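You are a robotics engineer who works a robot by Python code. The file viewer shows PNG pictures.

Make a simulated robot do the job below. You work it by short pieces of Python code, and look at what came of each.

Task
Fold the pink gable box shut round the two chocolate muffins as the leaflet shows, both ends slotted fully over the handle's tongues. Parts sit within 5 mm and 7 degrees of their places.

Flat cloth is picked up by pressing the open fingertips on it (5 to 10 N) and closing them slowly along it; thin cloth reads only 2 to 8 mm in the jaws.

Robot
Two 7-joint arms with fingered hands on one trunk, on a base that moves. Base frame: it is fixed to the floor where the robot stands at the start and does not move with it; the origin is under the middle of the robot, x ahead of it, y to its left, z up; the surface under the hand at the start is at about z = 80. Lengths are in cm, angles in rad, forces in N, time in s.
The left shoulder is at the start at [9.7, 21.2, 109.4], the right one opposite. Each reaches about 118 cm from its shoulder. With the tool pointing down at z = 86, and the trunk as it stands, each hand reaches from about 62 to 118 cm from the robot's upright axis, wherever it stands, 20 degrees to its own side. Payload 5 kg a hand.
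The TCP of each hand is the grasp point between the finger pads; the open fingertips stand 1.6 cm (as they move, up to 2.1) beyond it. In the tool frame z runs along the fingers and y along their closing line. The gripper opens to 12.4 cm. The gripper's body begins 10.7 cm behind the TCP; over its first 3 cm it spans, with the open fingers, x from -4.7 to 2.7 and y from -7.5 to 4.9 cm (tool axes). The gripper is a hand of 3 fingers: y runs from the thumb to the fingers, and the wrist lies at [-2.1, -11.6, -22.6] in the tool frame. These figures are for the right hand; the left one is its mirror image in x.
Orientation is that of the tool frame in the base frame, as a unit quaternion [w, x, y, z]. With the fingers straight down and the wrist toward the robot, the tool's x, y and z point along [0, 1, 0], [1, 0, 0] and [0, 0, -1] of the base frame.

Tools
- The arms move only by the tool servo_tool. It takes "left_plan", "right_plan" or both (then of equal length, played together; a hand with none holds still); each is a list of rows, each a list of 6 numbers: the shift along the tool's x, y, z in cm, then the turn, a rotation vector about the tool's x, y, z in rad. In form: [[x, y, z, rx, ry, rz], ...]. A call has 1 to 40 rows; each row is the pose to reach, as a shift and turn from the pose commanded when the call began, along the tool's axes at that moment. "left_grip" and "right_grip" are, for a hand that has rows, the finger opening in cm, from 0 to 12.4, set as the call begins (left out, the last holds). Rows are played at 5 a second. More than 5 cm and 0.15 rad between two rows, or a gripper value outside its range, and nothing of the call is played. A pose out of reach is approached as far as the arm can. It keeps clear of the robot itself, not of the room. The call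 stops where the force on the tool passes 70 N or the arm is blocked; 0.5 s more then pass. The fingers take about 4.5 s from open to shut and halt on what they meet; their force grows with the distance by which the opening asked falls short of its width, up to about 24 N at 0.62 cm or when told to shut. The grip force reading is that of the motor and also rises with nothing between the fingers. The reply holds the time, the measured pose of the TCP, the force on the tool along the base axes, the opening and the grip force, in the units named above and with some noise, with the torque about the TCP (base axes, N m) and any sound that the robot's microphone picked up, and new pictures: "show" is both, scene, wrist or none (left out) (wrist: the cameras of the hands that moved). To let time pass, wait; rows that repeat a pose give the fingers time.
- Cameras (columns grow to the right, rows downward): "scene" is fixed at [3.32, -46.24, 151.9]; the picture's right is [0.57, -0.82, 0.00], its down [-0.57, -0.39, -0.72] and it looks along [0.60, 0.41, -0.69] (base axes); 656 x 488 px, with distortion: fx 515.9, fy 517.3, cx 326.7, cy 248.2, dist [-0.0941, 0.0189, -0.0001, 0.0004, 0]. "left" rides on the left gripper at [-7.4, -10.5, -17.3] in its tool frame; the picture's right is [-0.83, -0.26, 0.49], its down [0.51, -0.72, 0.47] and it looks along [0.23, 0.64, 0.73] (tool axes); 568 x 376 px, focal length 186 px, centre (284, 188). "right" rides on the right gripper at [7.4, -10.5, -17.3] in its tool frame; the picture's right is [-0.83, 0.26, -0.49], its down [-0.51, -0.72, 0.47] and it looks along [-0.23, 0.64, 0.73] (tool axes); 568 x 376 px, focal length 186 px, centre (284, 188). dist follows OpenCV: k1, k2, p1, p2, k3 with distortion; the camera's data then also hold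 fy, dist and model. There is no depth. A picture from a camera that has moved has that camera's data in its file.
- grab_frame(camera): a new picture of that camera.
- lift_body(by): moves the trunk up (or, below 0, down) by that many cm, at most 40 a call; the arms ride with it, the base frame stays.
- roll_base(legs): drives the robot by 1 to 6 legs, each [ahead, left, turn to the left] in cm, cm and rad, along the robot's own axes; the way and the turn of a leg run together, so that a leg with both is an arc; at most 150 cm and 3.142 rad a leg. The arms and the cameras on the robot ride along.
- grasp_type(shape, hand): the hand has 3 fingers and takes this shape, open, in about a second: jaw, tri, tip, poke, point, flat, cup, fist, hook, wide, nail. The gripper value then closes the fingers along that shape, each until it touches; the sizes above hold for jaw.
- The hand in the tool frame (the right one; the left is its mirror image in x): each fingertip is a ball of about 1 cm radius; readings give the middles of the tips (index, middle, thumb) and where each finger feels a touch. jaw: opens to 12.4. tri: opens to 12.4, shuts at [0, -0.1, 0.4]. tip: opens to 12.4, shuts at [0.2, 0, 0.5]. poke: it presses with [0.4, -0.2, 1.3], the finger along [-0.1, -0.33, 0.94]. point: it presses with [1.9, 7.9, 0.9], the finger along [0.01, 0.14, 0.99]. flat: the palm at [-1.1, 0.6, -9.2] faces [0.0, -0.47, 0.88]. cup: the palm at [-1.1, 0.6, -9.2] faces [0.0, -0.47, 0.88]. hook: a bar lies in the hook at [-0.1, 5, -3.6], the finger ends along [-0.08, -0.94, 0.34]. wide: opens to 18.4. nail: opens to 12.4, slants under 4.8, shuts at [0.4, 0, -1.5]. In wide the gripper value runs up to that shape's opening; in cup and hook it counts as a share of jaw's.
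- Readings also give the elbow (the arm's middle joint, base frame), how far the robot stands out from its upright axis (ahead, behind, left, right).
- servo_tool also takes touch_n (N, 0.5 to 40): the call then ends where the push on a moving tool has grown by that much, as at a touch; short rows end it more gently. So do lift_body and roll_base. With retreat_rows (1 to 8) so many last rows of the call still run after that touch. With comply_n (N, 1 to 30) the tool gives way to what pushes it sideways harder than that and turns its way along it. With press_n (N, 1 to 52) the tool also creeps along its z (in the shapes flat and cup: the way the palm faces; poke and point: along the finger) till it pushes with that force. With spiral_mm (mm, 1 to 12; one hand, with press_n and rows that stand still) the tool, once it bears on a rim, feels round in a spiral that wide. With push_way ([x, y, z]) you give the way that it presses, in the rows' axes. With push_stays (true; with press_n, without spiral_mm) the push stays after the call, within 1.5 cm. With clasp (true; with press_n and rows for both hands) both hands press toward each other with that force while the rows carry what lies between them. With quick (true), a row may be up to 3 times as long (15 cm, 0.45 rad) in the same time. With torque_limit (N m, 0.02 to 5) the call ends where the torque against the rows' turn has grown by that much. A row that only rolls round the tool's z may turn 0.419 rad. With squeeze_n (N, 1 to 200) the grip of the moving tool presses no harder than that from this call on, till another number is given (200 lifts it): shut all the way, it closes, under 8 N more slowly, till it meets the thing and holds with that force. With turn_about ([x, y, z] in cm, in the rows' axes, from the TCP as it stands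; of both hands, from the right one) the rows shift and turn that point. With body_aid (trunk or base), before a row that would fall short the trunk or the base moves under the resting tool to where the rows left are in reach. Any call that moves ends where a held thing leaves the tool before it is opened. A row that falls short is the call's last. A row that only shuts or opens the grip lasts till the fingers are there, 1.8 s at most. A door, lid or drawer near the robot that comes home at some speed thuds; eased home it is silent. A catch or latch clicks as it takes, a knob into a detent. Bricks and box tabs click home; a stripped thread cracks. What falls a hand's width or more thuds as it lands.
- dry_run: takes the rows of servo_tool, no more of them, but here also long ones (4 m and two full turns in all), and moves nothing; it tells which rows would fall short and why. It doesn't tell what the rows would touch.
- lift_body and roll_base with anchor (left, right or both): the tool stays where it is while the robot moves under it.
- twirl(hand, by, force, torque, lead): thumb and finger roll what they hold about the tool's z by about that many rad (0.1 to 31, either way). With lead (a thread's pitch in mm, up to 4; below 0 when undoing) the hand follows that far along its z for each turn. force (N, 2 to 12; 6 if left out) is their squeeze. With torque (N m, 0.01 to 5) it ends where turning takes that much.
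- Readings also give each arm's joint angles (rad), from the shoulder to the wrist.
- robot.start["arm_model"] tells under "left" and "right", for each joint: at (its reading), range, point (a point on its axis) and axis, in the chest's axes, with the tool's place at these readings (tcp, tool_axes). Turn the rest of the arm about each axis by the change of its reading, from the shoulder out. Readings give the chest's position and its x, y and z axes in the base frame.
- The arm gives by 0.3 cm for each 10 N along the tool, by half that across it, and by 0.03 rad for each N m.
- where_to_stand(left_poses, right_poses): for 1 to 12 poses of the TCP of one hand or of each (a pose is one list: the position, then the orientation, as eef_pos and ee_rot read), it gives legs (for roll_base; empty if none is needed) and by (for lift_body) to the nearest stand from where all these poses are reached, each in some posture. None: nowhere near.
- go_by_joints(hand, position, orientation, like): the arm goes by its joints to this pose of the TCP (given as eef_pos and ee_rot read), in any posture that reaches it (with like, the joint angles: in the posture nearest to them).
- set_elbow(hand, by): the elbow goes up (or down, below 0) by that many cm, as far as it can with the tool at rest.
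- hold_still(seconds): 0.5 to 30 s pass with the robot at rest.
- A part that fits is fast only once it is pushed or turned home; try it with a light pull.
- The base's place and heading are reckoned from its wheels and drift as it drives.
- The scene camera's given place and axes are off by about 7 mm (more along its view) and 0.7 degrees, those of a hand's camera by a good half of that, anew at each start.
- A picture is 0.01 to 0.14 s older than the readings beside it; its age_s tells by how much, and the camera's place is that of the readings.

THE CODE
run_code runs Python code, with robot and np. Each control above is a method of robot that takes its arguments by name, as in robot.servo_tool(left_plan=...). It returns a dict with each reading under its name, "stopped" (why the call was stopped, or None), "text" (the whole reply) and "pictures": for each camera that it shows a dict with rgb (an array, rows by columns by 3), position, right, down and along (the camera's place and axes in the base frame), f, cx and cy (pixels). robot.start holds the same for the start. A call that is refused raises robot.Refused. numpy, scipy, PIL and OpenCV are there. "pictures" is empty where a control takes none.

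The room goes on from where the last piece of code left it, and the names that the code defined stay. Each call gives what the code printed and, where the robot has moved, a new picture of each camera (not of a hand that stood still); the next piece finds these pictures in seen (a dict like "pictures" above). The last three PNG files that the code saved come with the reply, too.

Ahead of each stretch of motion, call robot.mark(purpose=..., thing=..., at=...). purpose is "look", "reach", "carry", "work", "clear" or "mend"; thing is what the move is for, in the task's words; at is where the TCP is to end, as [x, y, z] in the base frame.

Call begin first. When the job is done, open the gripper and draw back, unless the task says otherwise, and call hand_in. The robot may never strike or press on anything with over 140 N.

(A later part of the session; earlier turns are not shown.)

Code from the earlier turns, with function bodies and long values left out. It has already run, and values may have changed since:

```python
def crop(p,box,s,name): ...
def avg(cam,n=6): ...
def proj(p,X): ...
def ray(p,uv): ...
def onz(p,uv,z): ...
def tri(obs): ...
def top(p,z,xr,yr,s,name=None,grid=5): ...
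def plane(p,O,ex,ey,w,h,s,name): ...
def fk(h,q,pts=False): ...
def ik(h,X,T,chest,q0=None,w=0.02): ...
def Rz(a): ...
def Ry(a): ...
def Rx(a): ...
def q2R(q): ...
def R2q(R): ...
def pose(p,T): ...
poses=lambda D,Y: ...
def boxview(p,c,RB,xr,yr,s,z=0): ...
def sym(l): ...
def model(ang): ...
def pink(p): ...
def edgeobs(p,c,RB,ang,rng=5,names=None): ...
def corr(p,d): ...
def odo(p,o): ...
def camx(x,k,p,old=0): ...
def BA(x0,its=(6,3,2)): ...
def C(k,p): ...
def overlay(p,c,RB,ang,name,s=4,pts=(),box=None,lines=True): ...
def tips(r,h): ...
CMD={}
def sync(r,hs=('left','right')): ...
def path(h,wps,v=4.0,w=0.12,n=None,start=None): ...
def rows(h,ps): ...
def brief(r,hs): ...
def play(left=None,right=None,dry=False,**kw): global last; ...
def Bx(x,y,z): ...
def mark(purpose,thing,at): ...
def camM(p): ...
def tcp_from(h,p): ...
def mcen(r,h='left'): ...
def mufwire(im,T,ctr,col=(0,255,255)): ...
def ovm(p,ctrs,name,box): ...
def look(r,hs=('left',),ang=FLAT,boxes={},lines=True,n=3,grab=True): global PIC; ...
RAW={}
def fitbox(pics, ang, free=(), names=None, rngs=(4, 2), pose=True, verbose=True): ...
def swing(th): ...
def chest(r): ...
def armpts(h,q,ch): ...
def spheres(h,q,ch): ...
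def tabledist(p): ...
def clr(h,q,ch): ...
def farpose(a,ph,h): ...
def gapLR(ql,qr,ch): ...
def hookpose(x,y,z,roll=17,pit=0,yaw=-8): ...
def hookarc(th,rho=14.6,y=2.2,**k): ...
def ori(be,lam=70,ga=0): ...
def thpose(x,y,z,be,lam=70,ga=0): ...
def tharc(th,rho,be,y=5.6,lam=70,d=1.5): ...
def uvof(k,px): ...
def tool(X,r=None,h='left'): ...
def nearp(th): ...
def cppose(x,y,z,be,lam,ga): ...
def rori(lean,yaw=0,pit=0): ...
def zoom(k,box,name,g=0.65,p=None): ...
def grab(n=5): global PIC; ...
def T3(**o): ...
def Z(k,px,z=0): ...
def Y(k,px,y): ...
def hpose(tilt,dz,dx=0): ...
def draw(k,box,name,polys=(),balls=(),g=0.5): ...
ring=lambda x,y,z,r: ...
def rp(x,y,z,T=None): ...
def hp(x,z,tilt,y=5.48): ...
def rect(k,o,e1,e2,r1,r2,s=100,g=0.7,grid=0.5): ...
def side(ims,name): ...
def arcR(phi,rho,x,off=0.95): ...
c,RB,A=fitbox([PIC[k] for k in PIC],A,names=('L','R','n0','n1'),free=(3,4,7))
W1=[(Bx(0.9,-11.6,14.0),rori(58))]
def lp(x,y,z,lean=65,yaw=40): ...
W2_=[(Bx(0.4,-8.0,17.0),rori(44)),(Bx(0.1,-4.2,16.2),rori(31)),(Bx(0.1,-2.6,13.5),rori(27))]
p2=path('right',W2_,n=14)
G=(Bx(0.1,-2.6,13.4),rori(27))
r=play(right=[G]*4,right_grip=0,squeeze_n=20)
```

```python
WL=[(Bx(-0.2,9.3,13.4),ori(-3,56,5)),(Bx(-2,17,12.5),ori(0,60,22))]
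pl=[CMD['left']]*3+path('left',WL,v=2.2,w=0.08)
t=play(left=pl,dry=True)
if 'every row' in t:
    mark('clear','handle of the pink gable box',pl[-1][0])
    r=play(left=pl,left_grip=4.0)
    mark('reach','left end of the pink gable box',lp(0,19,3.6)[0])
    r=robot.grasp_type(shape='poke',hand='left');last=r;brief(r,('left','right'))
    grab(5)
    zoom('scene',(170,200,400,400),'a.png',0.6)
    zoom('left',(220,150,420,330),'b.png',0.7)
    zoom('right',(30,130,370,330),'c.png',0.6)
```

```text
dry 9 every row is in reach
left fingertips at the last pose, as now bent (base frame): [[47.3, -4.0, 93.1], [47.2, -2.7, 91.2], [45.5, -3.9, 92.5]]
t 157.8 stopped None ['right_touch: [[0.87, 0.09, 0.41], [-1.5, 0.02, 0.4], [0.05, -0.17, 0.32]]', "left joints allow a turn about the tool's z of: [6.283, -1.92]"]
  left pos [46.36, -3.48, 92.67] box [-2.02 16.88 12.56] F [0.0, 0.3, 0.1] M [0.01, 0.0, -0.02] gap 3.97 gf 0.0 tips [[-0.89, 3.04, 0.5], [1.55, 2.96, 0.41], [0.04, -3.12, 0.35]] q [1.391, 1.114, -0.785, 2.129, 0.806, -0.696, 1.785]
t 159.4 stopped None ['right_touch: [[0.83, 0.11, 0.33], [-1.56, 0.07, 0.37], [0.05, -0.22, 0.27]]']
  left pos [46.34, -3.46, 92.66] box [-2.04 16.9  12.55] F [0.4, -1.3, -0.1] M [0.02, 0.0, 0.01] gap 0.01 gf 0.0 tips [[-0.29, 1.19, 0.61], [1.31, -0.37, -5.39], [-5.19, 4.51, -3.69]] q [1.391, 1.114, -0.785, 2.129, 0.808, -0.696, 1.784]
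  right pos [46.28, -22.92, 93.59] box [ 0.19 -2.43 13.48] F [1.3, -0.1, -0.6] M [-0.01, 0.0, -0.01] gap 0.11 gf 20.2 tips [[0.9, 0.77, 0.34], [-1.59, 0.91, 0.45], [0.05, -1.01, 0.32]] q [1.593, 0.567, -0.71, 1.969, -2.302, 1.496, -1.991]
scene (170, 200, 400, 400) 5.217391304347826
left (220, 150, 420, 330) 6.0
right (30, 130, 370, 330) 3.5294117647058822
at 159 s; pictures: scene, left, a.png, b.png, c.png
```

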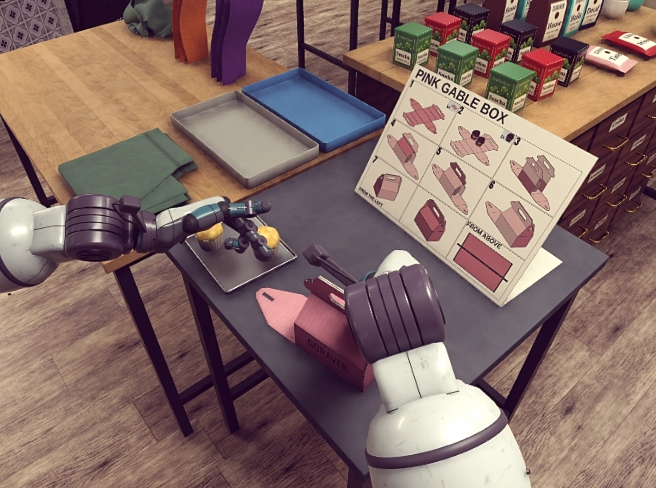

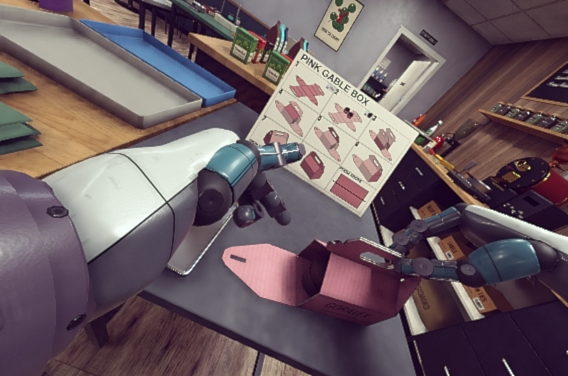

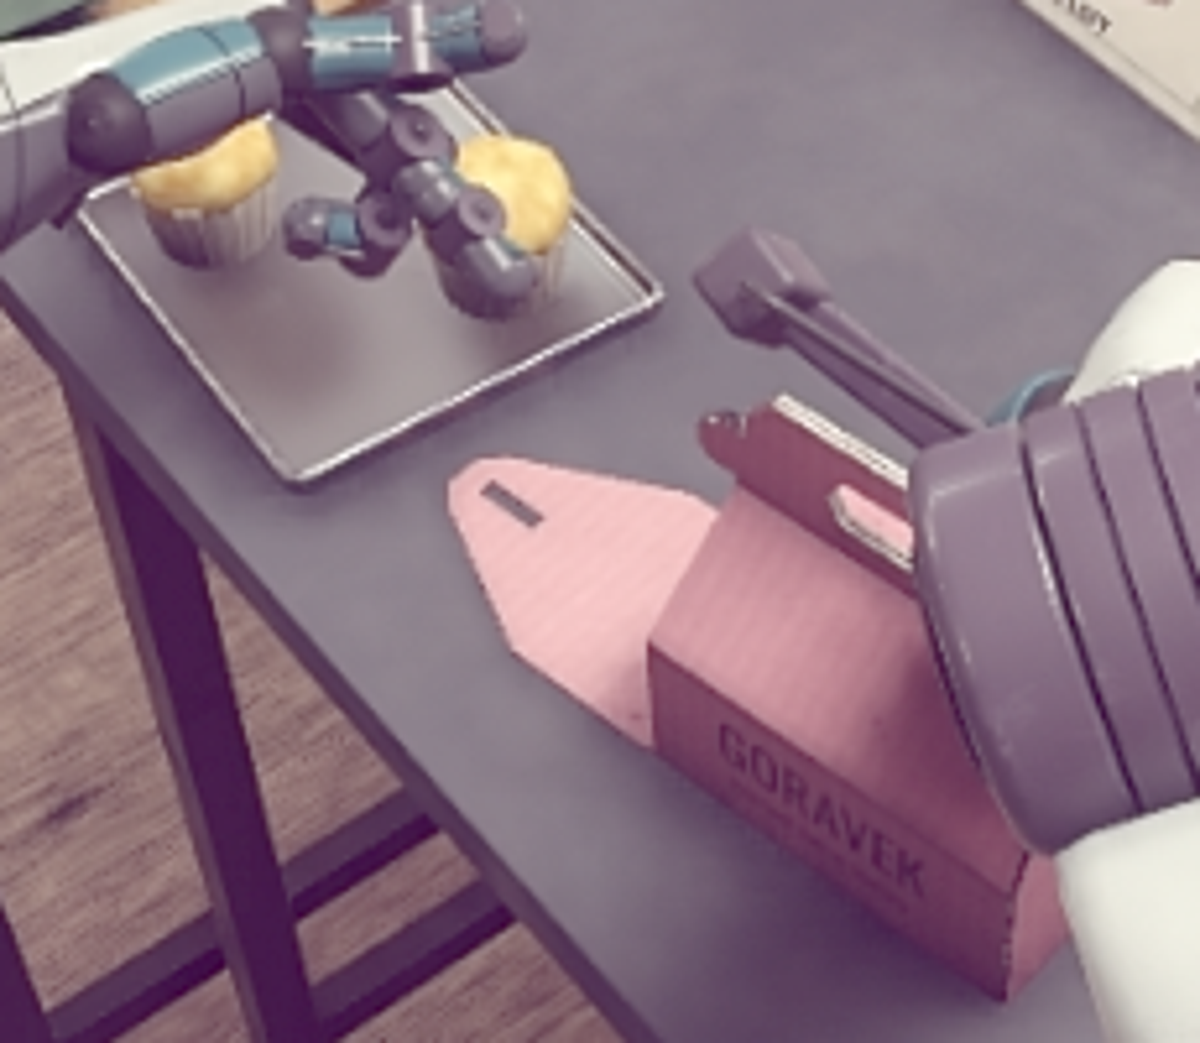

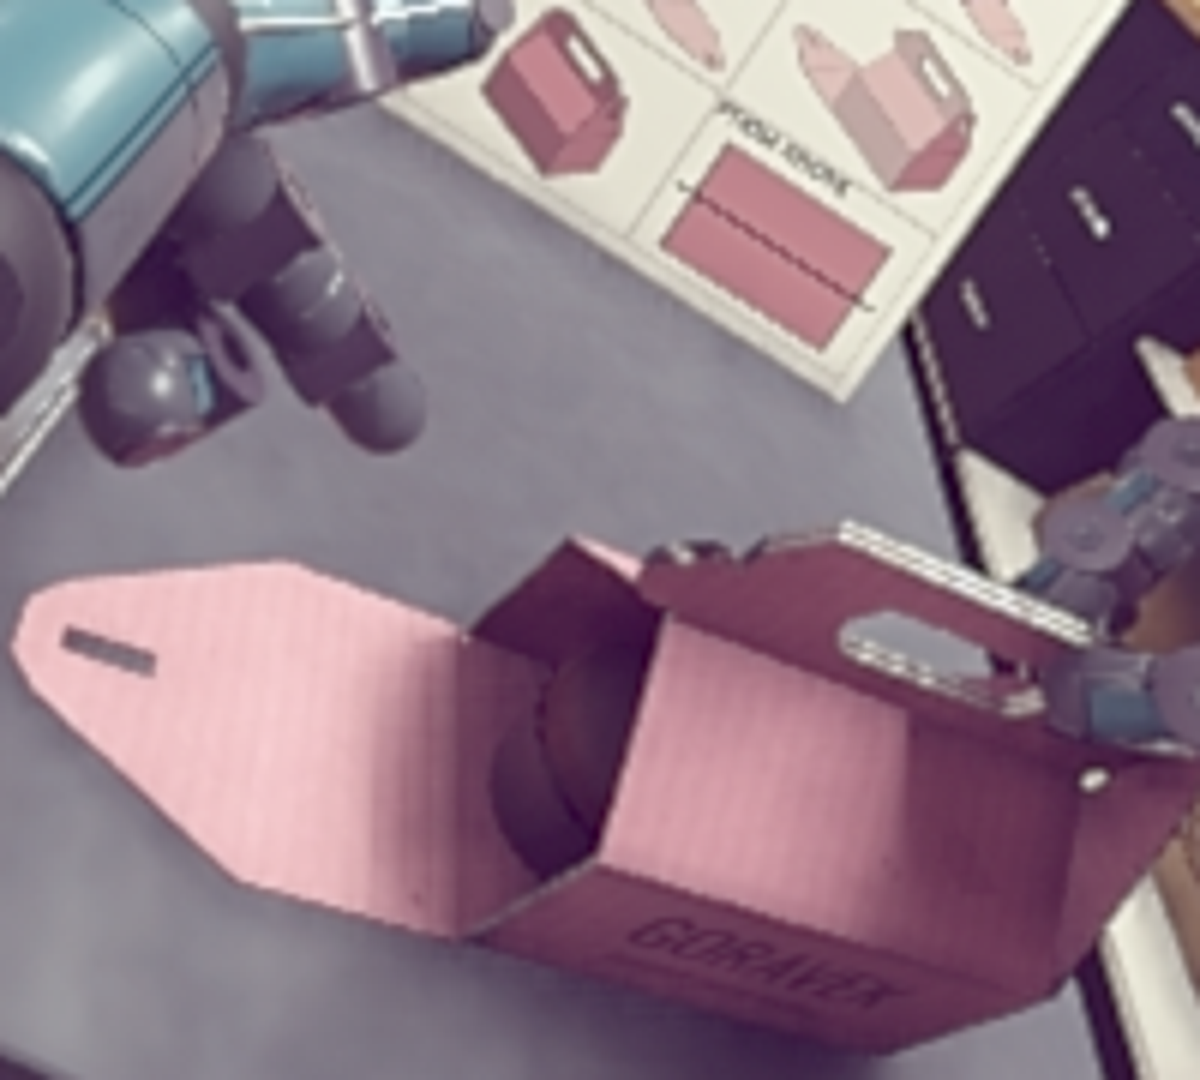

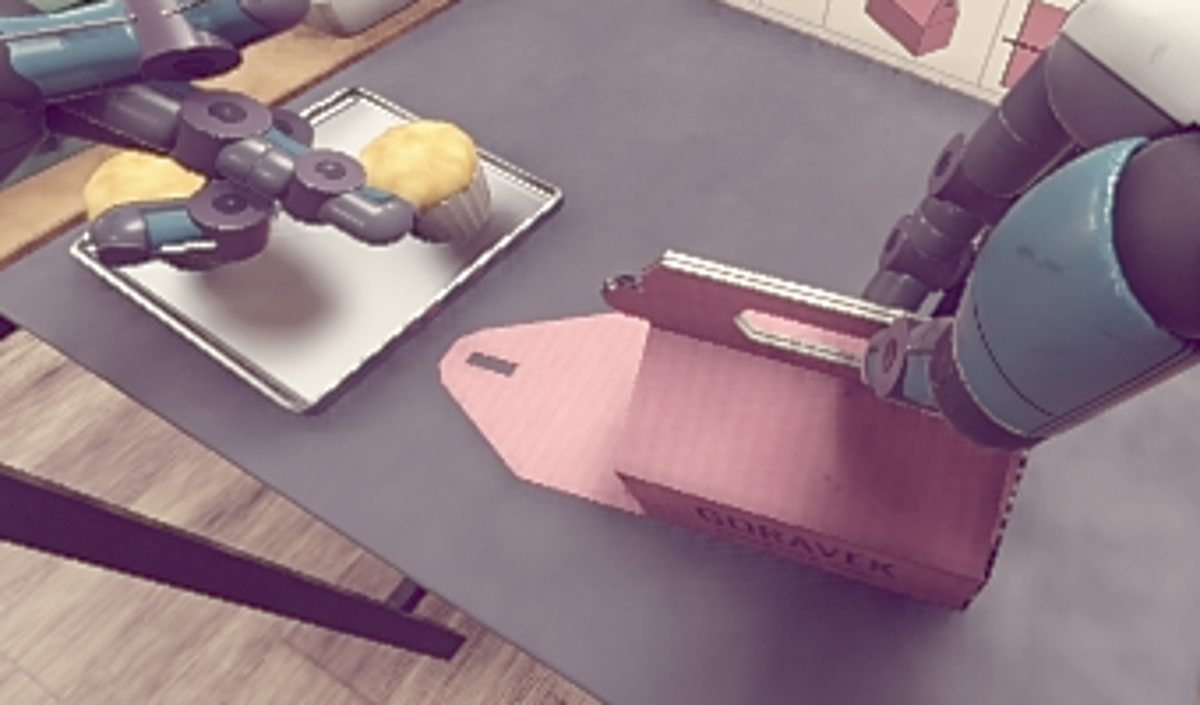

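```python
A=[90,141,90,89,140,90,0,90]
c,RB,A=fitbox([PIC[k] for k in PIC],A,names=('L','n0','n1'),free=(3,4))
print('tray near',T3(scene=(294,480),right=(298,408)),'tray far',T3(scene=(660,294),right=(561,195)))
print('muffin1',T3(scene=(513,197),right=(420,165)))
print('top L',T3(scene=(780,401),left=(843,528),right=(666,259)))
print('tip',T3(scene=(462,470),left=(22,622),right=(448,352)))
print('slot out',T3(scene=(486,487),left=(66,636),right=(471,358)),'slot in',T3(scene=(538,522),left=(154,664),right=(515,369)))
print('tongue tip',T3(scene=(700,437),left=(640,573),right=(603,293)))
G=CMD['right'];pv=Bx(0,-7.2,-0.05)
def tilt(a,dz=0,dx=0):
    Rw=RB@Rx(a)@RB.T;return (pv+Rw@(G[0]-pv)+RB@np.array([dx,0,dz]),Rw@G[1])
print(RB.T@(tilt(11)[0]-c))
WL=[lp(-4.0,19.8,7.5,63,34),lp(-3.6,20.0,4.0,65,38)]
pl=path('left',WL,n=8)
sm=lambda n:(1-np.cos(np.linspace(0,np.pi,n+1)[1:]))/2
pr=[tilt(11*u) for u in sm(8)]
play(left=pl,right=pr,dry=True)
```

```text
fit [ 46.45 -20.39  80.11] -5.78 [ 90.   141.    90.    90.28 138.14  90.     0.    90.  ] n [33, 38, 31] inl 84
tray near (array([-4.76, 23.72,  1.21]), [array([-0.3, -1. ]), array([0.9, 0.9])]) tray far (array([ 9.15, 19.08,  2.6 ]), [array([ 0. , -0.3]), array([0. , 0.3])])
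muffin1 (array([ 5.76, 22.77,  7.38]), [array([-0.2,  0.4]), array([ 0. , -0.5])])
top L (array([ 0.19,  5.51, 13.84]), [array([-0.4, -0.7]), array([-0.1,  0.4]), array([0.9, 0.2])])
tip (array([-0.17, 20.11,  0.36]), [array([-0.1, -0.7]), array([-0.1,  0.4]), array([0.5, 0.3])])
slot out (array([-0.11, 18.93,  0.27]), [array([ 0.1, -0.6]), array([-0.2,  0.4]), array([0.3, 0.2])]) slot in (array([-0.04, 16.5 ,  0.22]), [array([-0.1, -0.7]), array([-0.1,  0.3]), array([0.5, 0.4])])
tongue tip (array([-0.08,  8.55, 10.5 ]), [array([-0.4, -1.4]), array([-0.1, -0.3]), array([1.1, 1.7])])
[-0.01 -5.35 14.01]
dry 8 every row is in reach
left fingertips at the last pose, as now bent (base frame): [[45.9, 0.2, 83.9], [41.2, 4.6, 85.0], [47.7, 3.6, 90.2]]
right fingertips at the last pose, as now bent (base frame): [[46.9, -24.9, 94.4], [46.7, -26.9, 92.8], [45.0, -25.5, 93.9]]
at 159 s; pictures: scene
```

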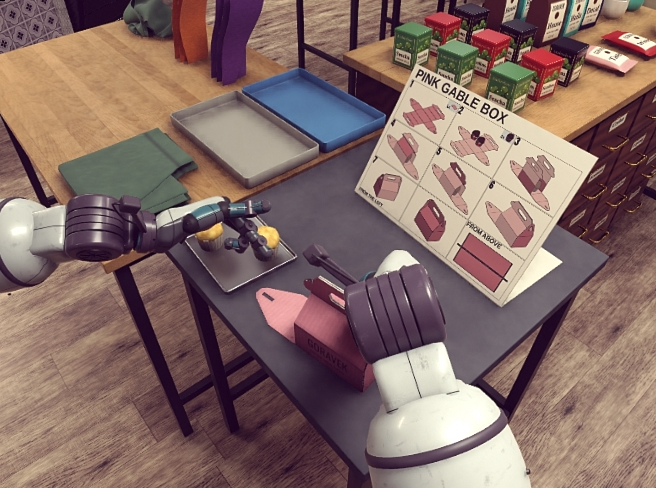

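```python
mark('reach','left end of the pink gable box',pl[-1][0])
r=play(left=pl,right=pr)
print([RB.T@(t-c) for t in tips(r,'left')])
grab(4)
zoom('scene',(170,200,400,400),'a.png',0.6)
zoom('left',(220,130,460,330),'b.png',0.7)
zoom('right',(30,130,370,330),'c.png',0.6)
```

```text
t 161.6 stopped None ['right_touch: [[0.92, 0.1, 0.39], [-1.64, 0.11, 0.41], [-0.03, -0.39, 0.3]]', "left joints allow a turn about the tool's z of: [6.109, -1.745]", "right joints allow a turn about the tool's z of: [5.411, -0.698]"]
  left pos [44.48, 0.4, 83.93] box [-4.06 20.49  3.82] F [-0.2, 0.9, 0.2] M [0.02, 0.02, -0.01] gap 0.01 gf 0.0 tips [[-0.23, 1.13, 0.7], [1.33, -0.43, -5.68], [-6.01, 4.94, -4.59]] q [1.012, 1.075, -0.634, 2.224, 0.182, -0.784, 2.278]
  right pos [46.01, -25.83, 94.14] box [ 0.11 -5.46 14.03] F [0.3, 0.0, -1.1] M [-0.04, 0.02, -0.01] gap 0.09 gf 19.9 tips [[0.9, 0.77, 0.34], [-1.59, 0.91, 0.45], [0.05, -1.01, 0.32]] q [1.485, 0.63, -0.59, 1.983, -2.197, 1.34, -1.995]
[array([-2.72, 20.6 ,  3.73]), array([-7.89, 24.73,  5.05]), array([-1.12, 24.75, 11.22])]
scene (170, 200, 400, 400) 5.217391304347826
left (220, 130, 460, 330) 5.0
right (30, 130, 370, 330) 3.5294117647058822
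at 162 s; pictures: scene, right, left, a.png, b.png, c.png
```

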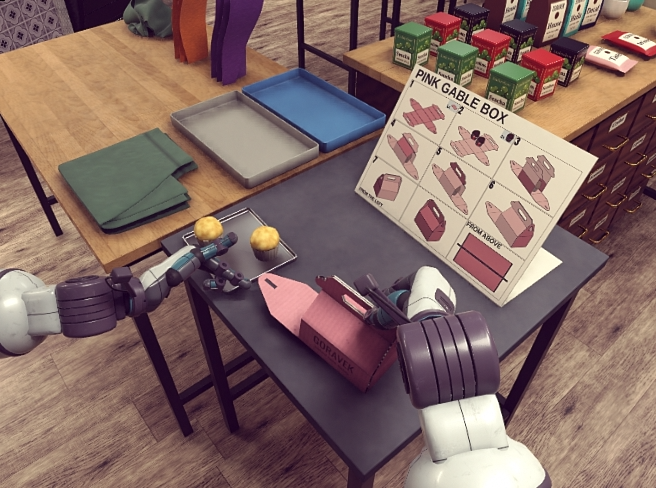

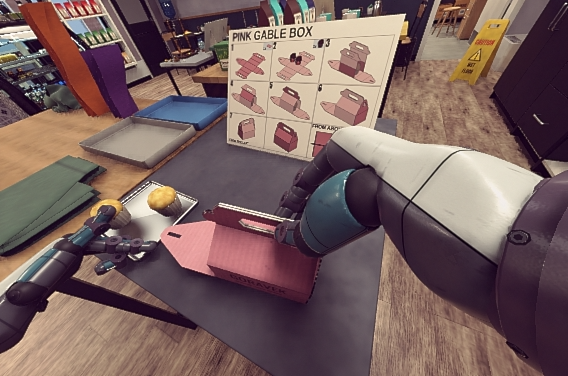

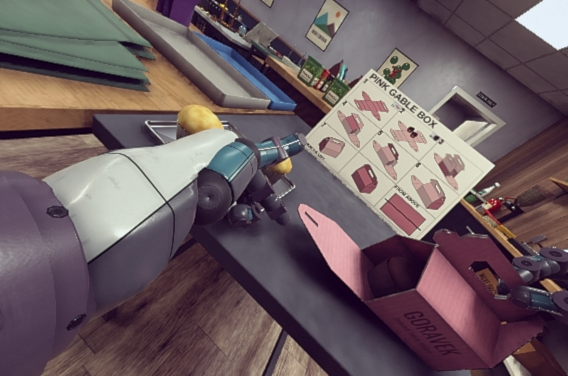

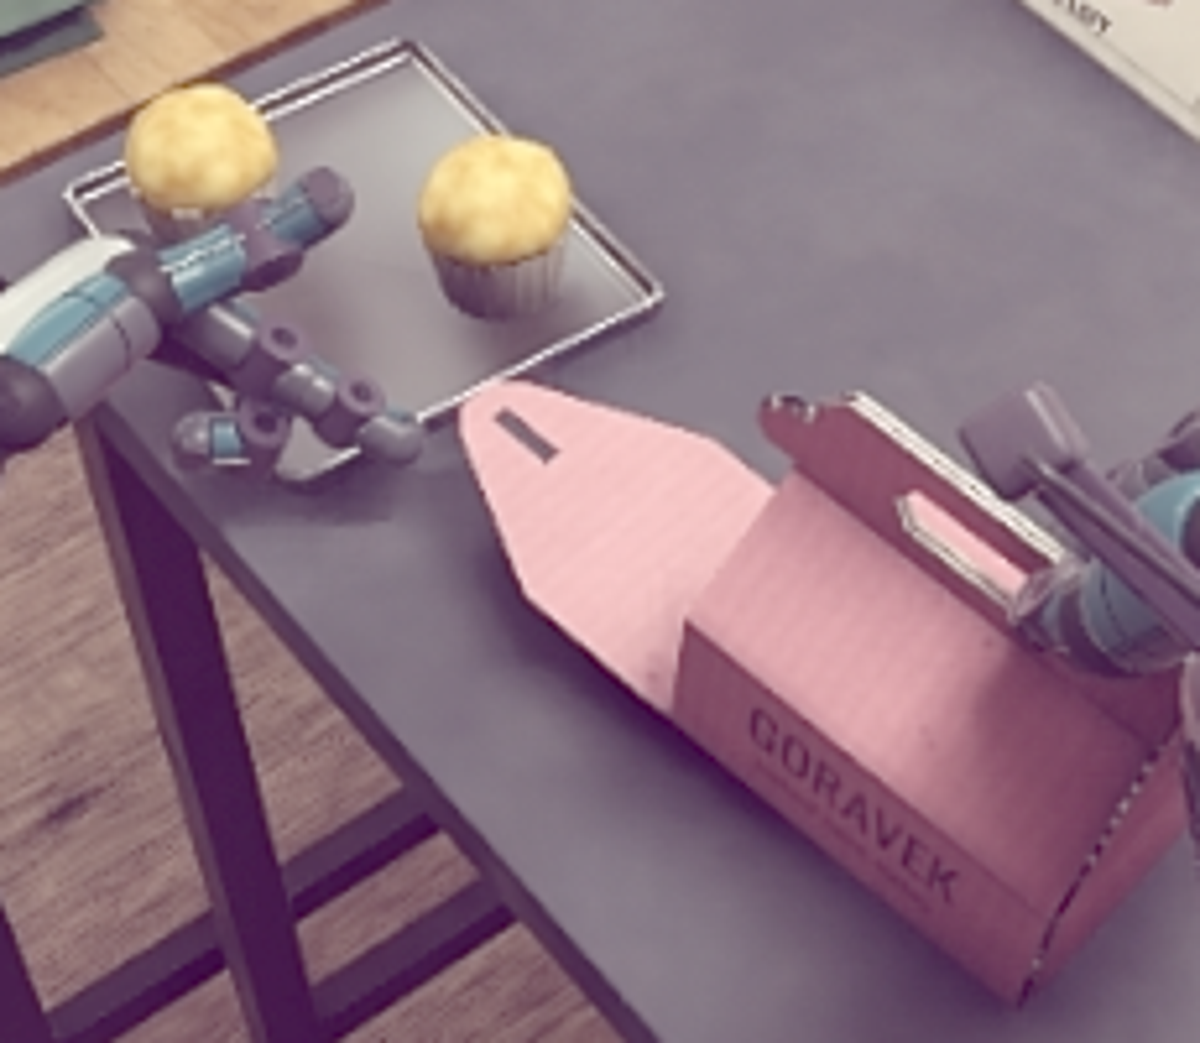

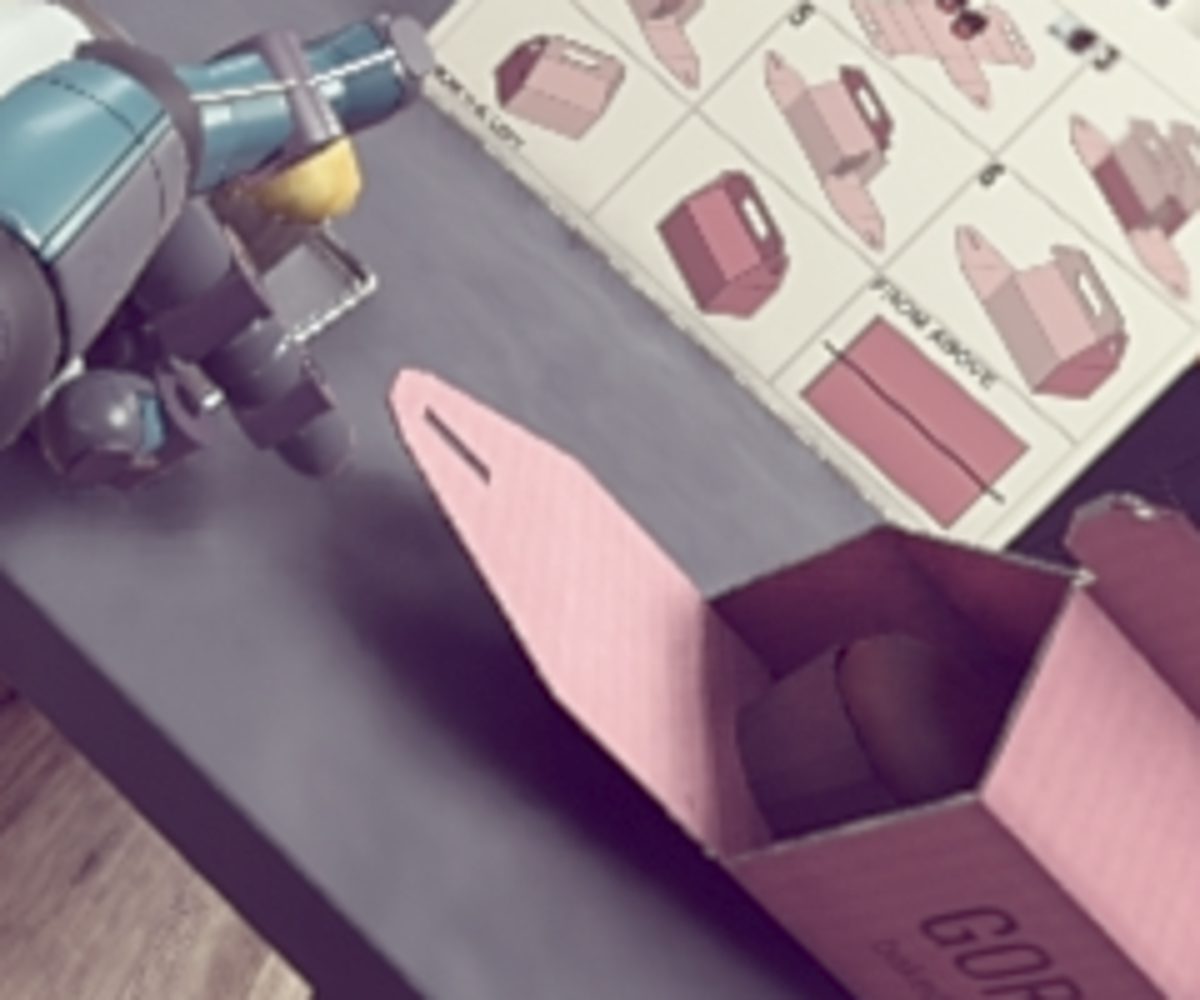

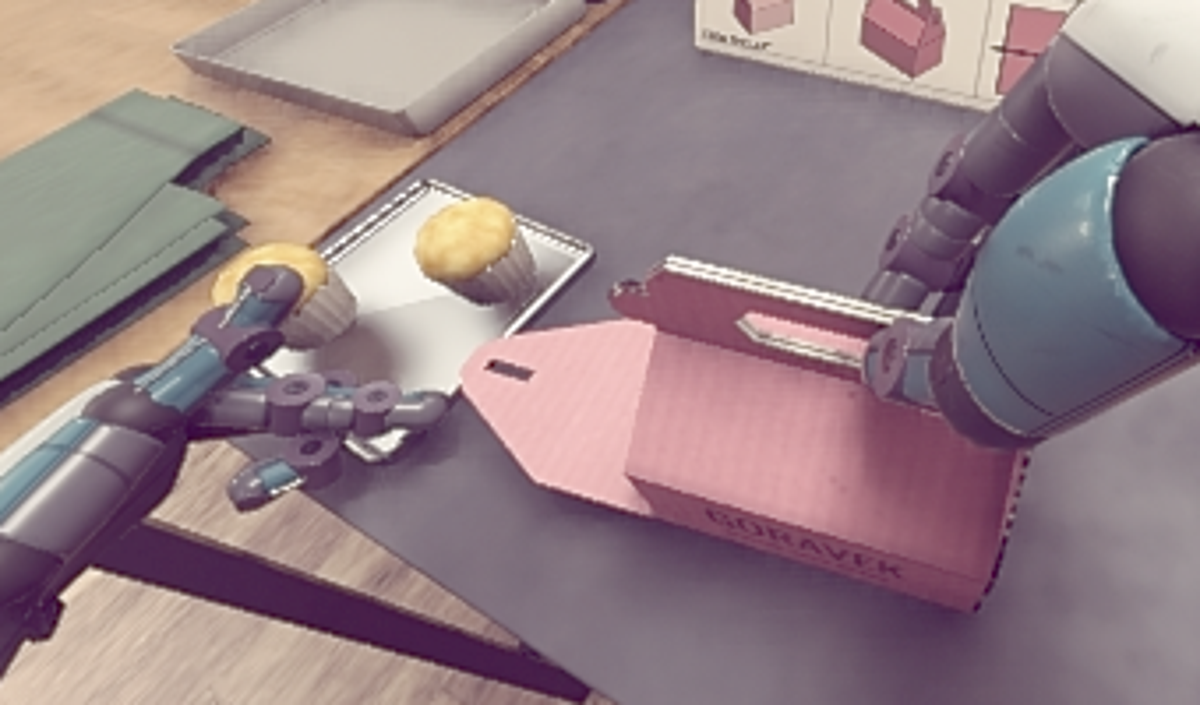

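```python
print('tip',T3(scene=(478,390),left=(395,383),right=(468,358)))
print('slot out',T3(scene=(502,413),left=(427,412),right=(488,365)))
print('index',T3(scene=(397,438),left=(322,443),right=(427,408)))
print('muffin1',T3(scene=(495,200),left=(305,175),right=(466,240)))
TIPL=np.array(last['left_fingertips'][0])
def arcL(phi,rho,x,lean,yaw,off=0.95):
    a=np.radians(phi);return lp(x,7.05+rho*np.cos(a)+off*np.sin(a),0.05+rho*np.sin(a)-off*np.cos(a),lean,yaw)
pl1=[lp(-1.9,20.0,3.7,65,38),lp(-0.7,19.2,3.65,65,38),lp(0.0,18.85,3.7,65,38)]
pl2=[lp(0.1,18.85,4.0,66,37),lp(0.1,18.9,4.2,67,36),lp(0.1,18.9,4.4,68,35),lp(0.15,18.85,4.6,68,34),lp(0.15,18.7,4.9,68,33),arcL(30,12.35,.2,68,32)]
pl3=[arcL(*a) for a in[(36,12.3,.4,68,30),(43,12.15,.8,68,27),(50,11.8,1.15,68,24),(57,11.1,1.35,68,21),(63,10.3,1.45,68,18),(69,9.6,1.5,68,16),(74,9.1,1.5,68,15),(77,8.9,1.5,68,15)]]
pr1=[tilt(11)]*3;pr2=[tilt(11*(1-u)) for u in sm(6)];pr3=[tilt(0,-0.6*u) for u in sm(8)]
play(left=pl1+pl2+pl3,right=pr1+pr2+pr3,dry=True)
ch=chest(last);q=np.array(last['left_joint angles']);qr=np.array([1.593, 0.567, -0.71, 1.969, -2.302, 1.496, -1.991])
for X,T in (pl1+pl2+pl3)[::2]:
    q,e,m=ik('left',X,T,ch,q);print(q,round(e,3),round(m,2),clr('left',q,ch),gapLR(q,qr,ch))
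```

```text
tip (array([ 0.14, 19.3 ,  4.62]), [array([-0.9, -0.1]), array([ 0.5, -0.9]), array([1.1, 0.4])])
slot out (array([ 0.1 , 18.12,  4.44]), [array([-0.9, -0.4]), array([ 0.4, -0.2]), array([1. , 0.2])])
index (array([-2.64, 20.24,  3.89]), [array([-0. , -0.2]), array([ 0.3, -1.6]), array([0.4, 1.2])])
muffin1 (array([ 6.81, 24.89,  4.91]), [array([0.2, 1.6]), array([ 0.5, -4.1]), array([1. , 1.3])])
dry 17 every row is in reach
left fingertips at the last pose, as now bent (base frame): [[48.9, -10.8, 88.7], [46.4, -4.5, 89.6], [52.2, -7.4, 96.0]]
right fingertips at the last pose, as now bent (base frame): [[47.1, -22.3, 93.0], [47.0, -24.5, 91.9], [45.2, -22.9, 92.7]]
[ 0.81  0.79 -0.29  2.21  0.33 -0.88  1.86] 0.0 0.3 (np.float64(15.9), np.float64(21.1)) 23.1
[ 0.81  0.59 -0.19  2.17  0.37 -0.95  1.63] 0.0 0.34 (np.float64(14.2), np.float64(19.6)) 21.8
[ 0.79  0.51 -0.11  2.16  0.45 -0.94  1.49] 0.0 0.36 (np.float64(13.9), np.float64(19.0)) 21.9
[ 0.79  0.52 -0.1   2.14  0.52 -0.91  1.45] 0.0 0.37 (np.float64(13.8), np.float64(18.5)) 21.9
[ 0.82  0.54 -0.11  2.14  0.56 -0.91  1.44] 0.0 0.37 (np.float64(13.9), np.float64(18.2)) 21.2
[ 0.89  0.6  -0.16  2.11  0.68 -0.9   1.41] 0.0 0.4 (np.float64(14.2), np.float64(17.4)) 19.4
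[ 0.97  0.65 -0.25  2.07  0.8  -0.86  1.37] 0.0 0.44 (np.float64(13.7), np.float64(16.2)) 17.0
[ 1.03  0.68 -0.33  2.03  0.9  -0.81  1.32] 0.0 0.48 (np.float64(12.5), np.float64(15.0)) 15.2
[ 1.05  0.68 -0.36  2.03  0.89 -0.8   1.32] 0.0 0.49 (np.float64(12.1), np.float64(15.0)) 14.0
at 162 s; pictures: scene
```

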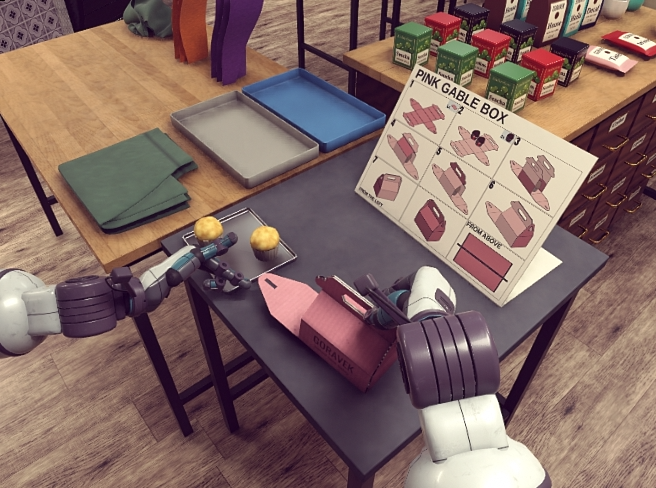

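```python
pl1=[lp(-2.5,20.4,3.7,65,38),lp(-1.9,19.9,3.65,65,38),lp(-0.7,19.1,3.65,65,38),lp(0.1,18.65,3.7,65,38)]
pr1=[tilt(12.5),tilt(13.7),tilt(14),tilt(14)]
pl2=[lp(0.2,18.6,4.0,66,37),lp(0.2,18.65,4.2,67,36),lp(0.2,18.7,4.35,68,35),lp(0.2,18.7,4.5,68,35),lp(0.2,18.7,4.7,68,34),lp(0.2,18.55,4.95,68,33),arcL(30,12.25,.25,68,32)]
pr2=[tilt(14*(1-u),-0.15*u) for u in sm(7)]
mark('work','left end of the pink gable box',pl2[-1][0])
r=play(left=pl1+pl2,right=pr1+pr2)
print([RB.T@(t-c) for t in tips(r,'left')])
grab(5)
res=fitbox([PIC[k] for k in PIC],[90,141,90,90,139,90,30,90],names=('L','n0','n1'),free=(3,4,6))
zoom('scene',(170,200,400,400),'a.png',0.6)
zoom('left',(220,130,460,330),'b.png',0.7)
zoom('right',(30,130,370,330),'c.png',0.6)
```

```text
t 164.2 stopped None ['left_touch: [[-1.17, 0.51, 0.7], -, -]', 'right_touch: [[0.94, 0.04, 0.43], [-1.58, 0.08, 0.32], [-0.02, -0.33, 0.26]]', "left joints allow a turn about the tool's z of: [6.283, -1.92]", "right joints allow a turn about the tool's z of: [5.76, -0.873]"]
  left pos [47.15, -2.38, 85.54] box [-1.12 17.99  5.43] F [0.0, 0.6, -0.3] M [0.04, 0.0, 0.01] gap 0.01 gf 0.1 tips [[-0.3, 0.84, 0.63], [1.33, -0.43, -5.68], [-6.01, 4.94, -4.59]] q [1.114, 1.038, -0.686, 2.135, 0.295, -0.649, 2.19]
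  right pos [46.18, -23.24, 93.41] box [ 0.01 -2.86 13.3 ] F [0.5, -2.0, 2.5] M [0.0, -0.05, 0.03] gap 0.13 gf 20.5 tips [[0.9, 0.77, 0.34], [-1.59, 0.91, 0.45], [0.05, -1.01, 0.32]] q [1.592, 0.567, -0.709, 1.969, -2.3, 1.496, -1.991]
[array([-0.04, 17.84,  5.47]), array([-4.5 , 22.68,  6.32]), array([ 2.06, 22.31, 12.69])]
fit [ 46.26 -20.58  80.11] -5.94 [ 90.   141.    90.    90.08 141.34  90.    31.98  90.  ] n [33, 37, 24] inl 82
scene (170, 200, 400, 400) 5.217391304347826
left (220, 130, 460, 330) 5.0
right (30, 130, 370, 330) 3.5294117647058822
at 164 s; pictures: scene, right, left, a.png, b.png, c.png
```

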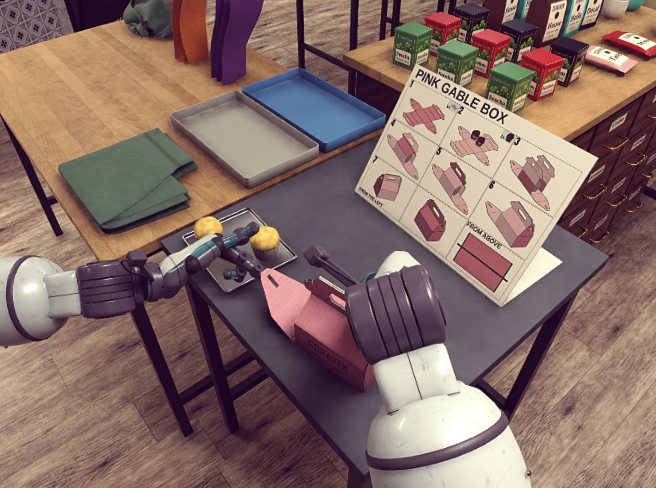

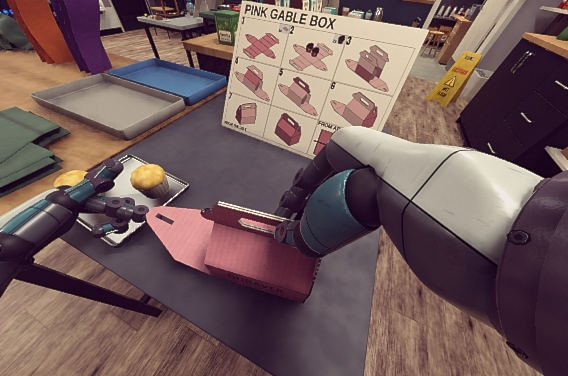

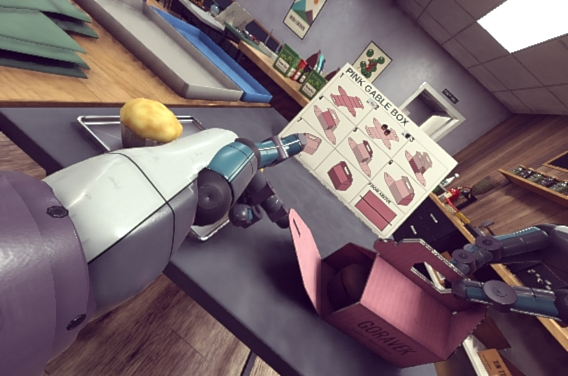

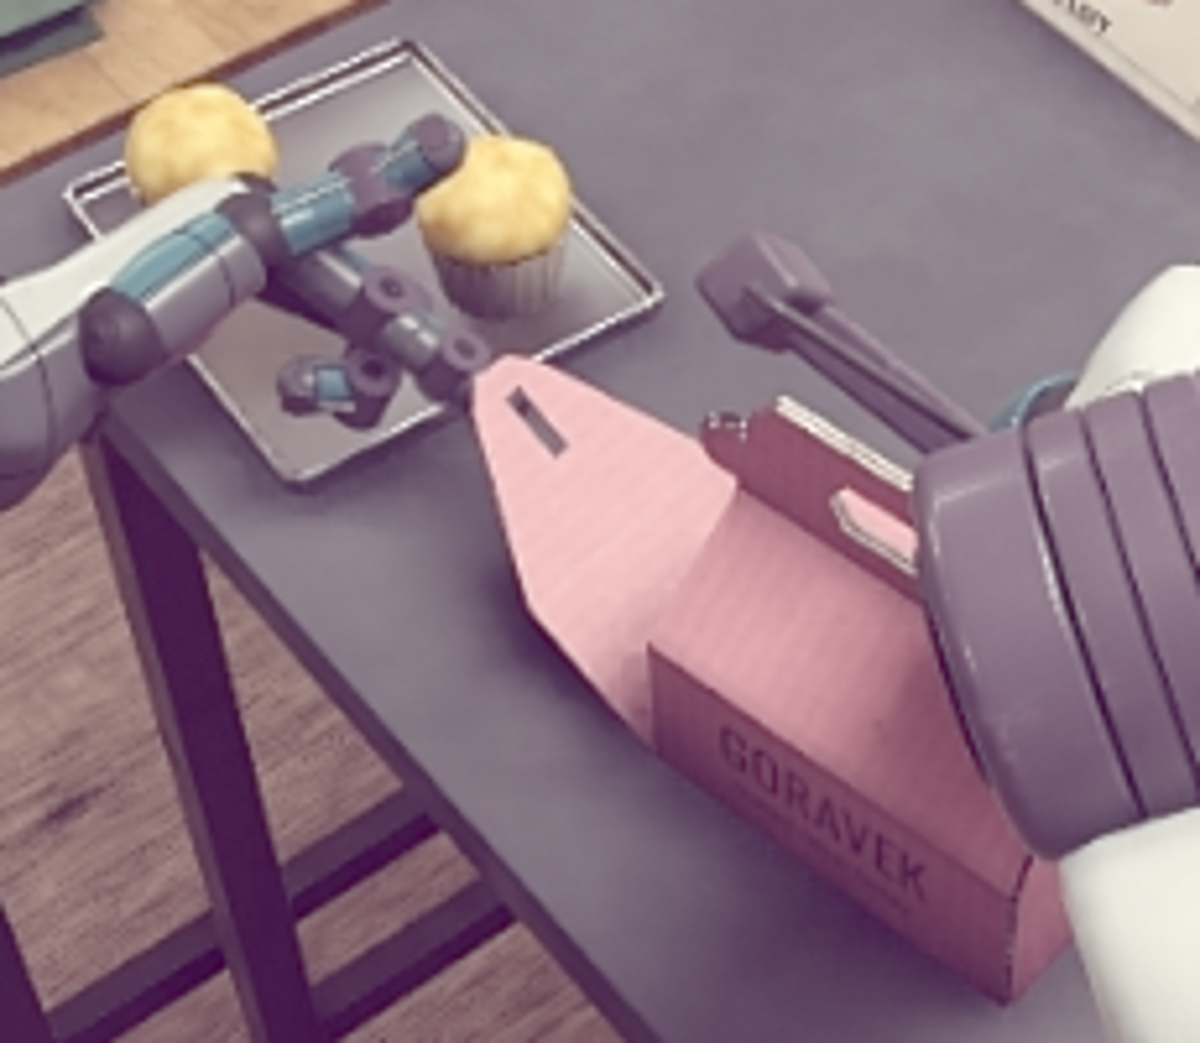

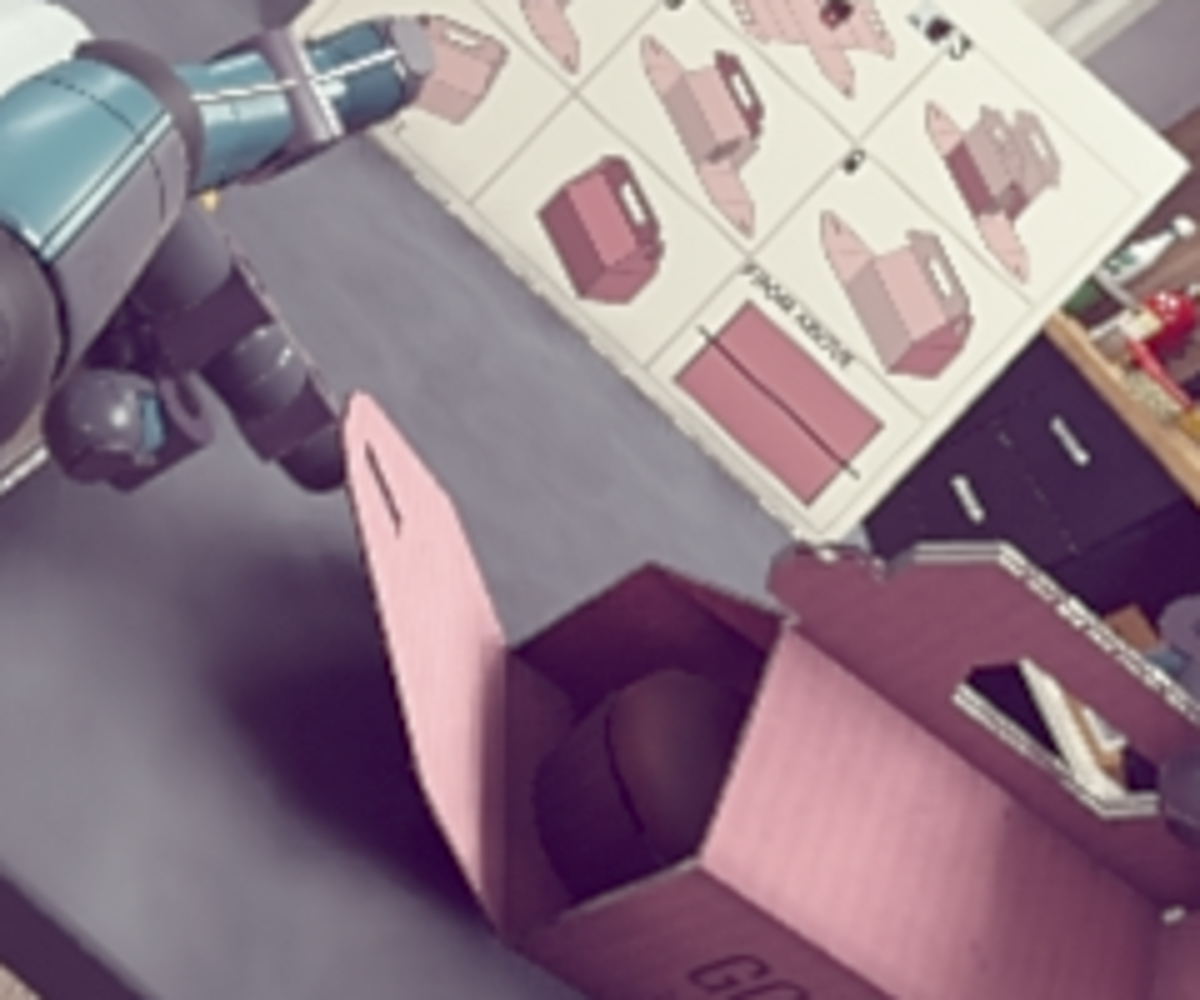

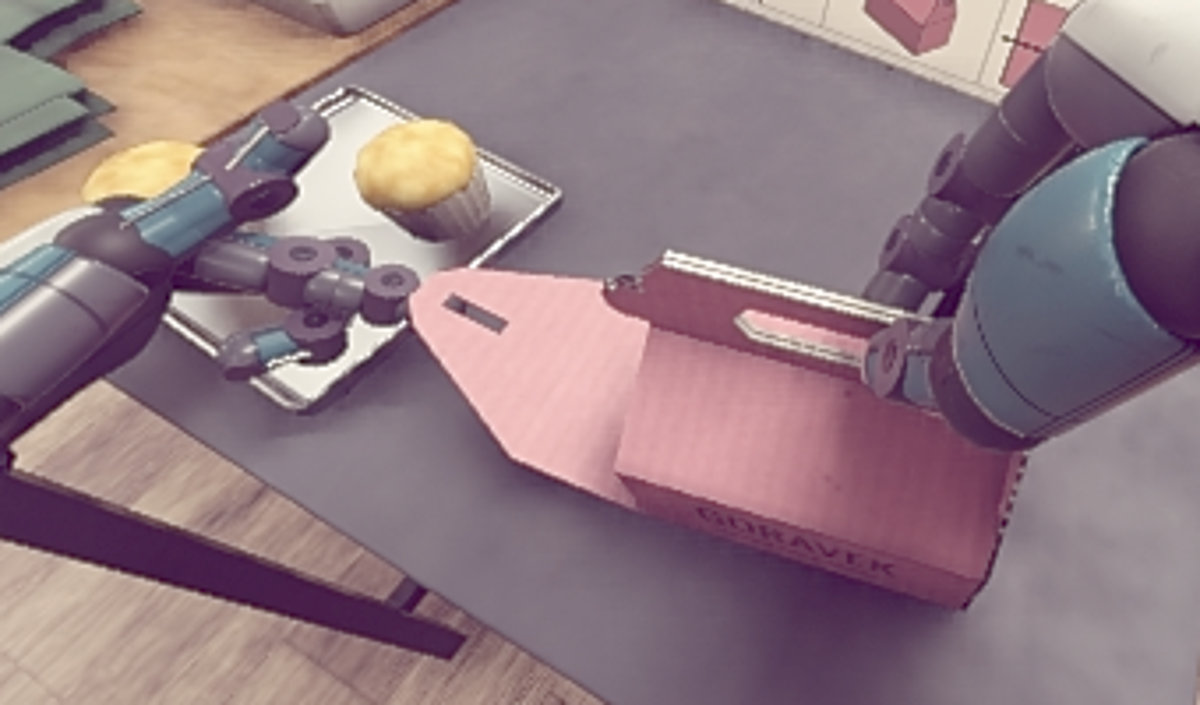

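```python
c,RB,A=res
TIPL=np.array(last['left_fingertips'][0])
pl3=[arcL(*a) for a in[(36,12.35,.35,68,30),(43,12.3,.7,68,27),(50,11.9,1.1,68,24),(57,11.15,1.3,68,21),(63,10.3,1.4,68,18),(69,9.6,1.4,68,16),(74,9.15,1.4,68,15),(76.5,8.95,1.4,68,15)]]
pr3=[tilt(0,-0.15-0.08*u) for u in sm(8)]
mark('work','left end of the pink gable box',pl3[-1][0])
r=play(left=pl3,right=pr3)
print([RB.T@(t-c) for t in tips(r,'left')])
grab(8)
zoom('scene',(265,250,355,350),'a.png',0.6)
zoom('left',(250,150,400,300),'b.png',0.6)
zoom('right',(160,180,280,290),'c.png',0.7)
```

```text
t 166.5 stopped None ['left_touch: [[-0.81, 0.39, 1.49], -, -]', 'right_touch: [[0.9, 0.04, 0.36], [-1.66, 0.11, 0.36], [0.03, -0.2, 0.37]]', "left joints allow a turn about the tool's z of: [6.283, -2.793]", "right joints allow a turn about the tool's z of: [5.76, -0.873]"]
  left pos [47.74, -10.33, 88.67] box [ 0.42 10.35  8.56] F [0.4, 0.6, 0.0] M [0.0, -0.01, 0.07] gap 0.01 gf 0.1 tips [[-0.49, -0.06, 0.35], [1.33, -0.43, -5.68], [-6.01, 4.94, -4.59]] q [1.421, 1.007, -0.939, 2.023, 0.726, -0.471, 1.827]
  right pos [46.22, -23.22, 93.41] box [ 0.24 -2.63 13.3 ] F [-0.9, -0.3, 3.9] M [0.01, -0.01, 0.02] gap 0.14 gf 20.3 tips [[0.9, 0.77, 0.34], [-1.64, 0.8, 0.38], [0.05, -1.01, 0.32]] q [1.592, 0.567, -0.709, 1.967, -2.3, 1.494, -1.993]
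[array([0.49, 9.84, 8.88]), array([-1.48, 15.81,  9.45]), array([ 4.68, 13.56, 15.85])]
scene (265, 250, 355, 350) 11.0
left (250, 150, 400, 300) 7.333333333333333
right (160, 180, 280, 290) 10.0
at 167 s; pictures: scene, left, a.png, b.png, c.png
```

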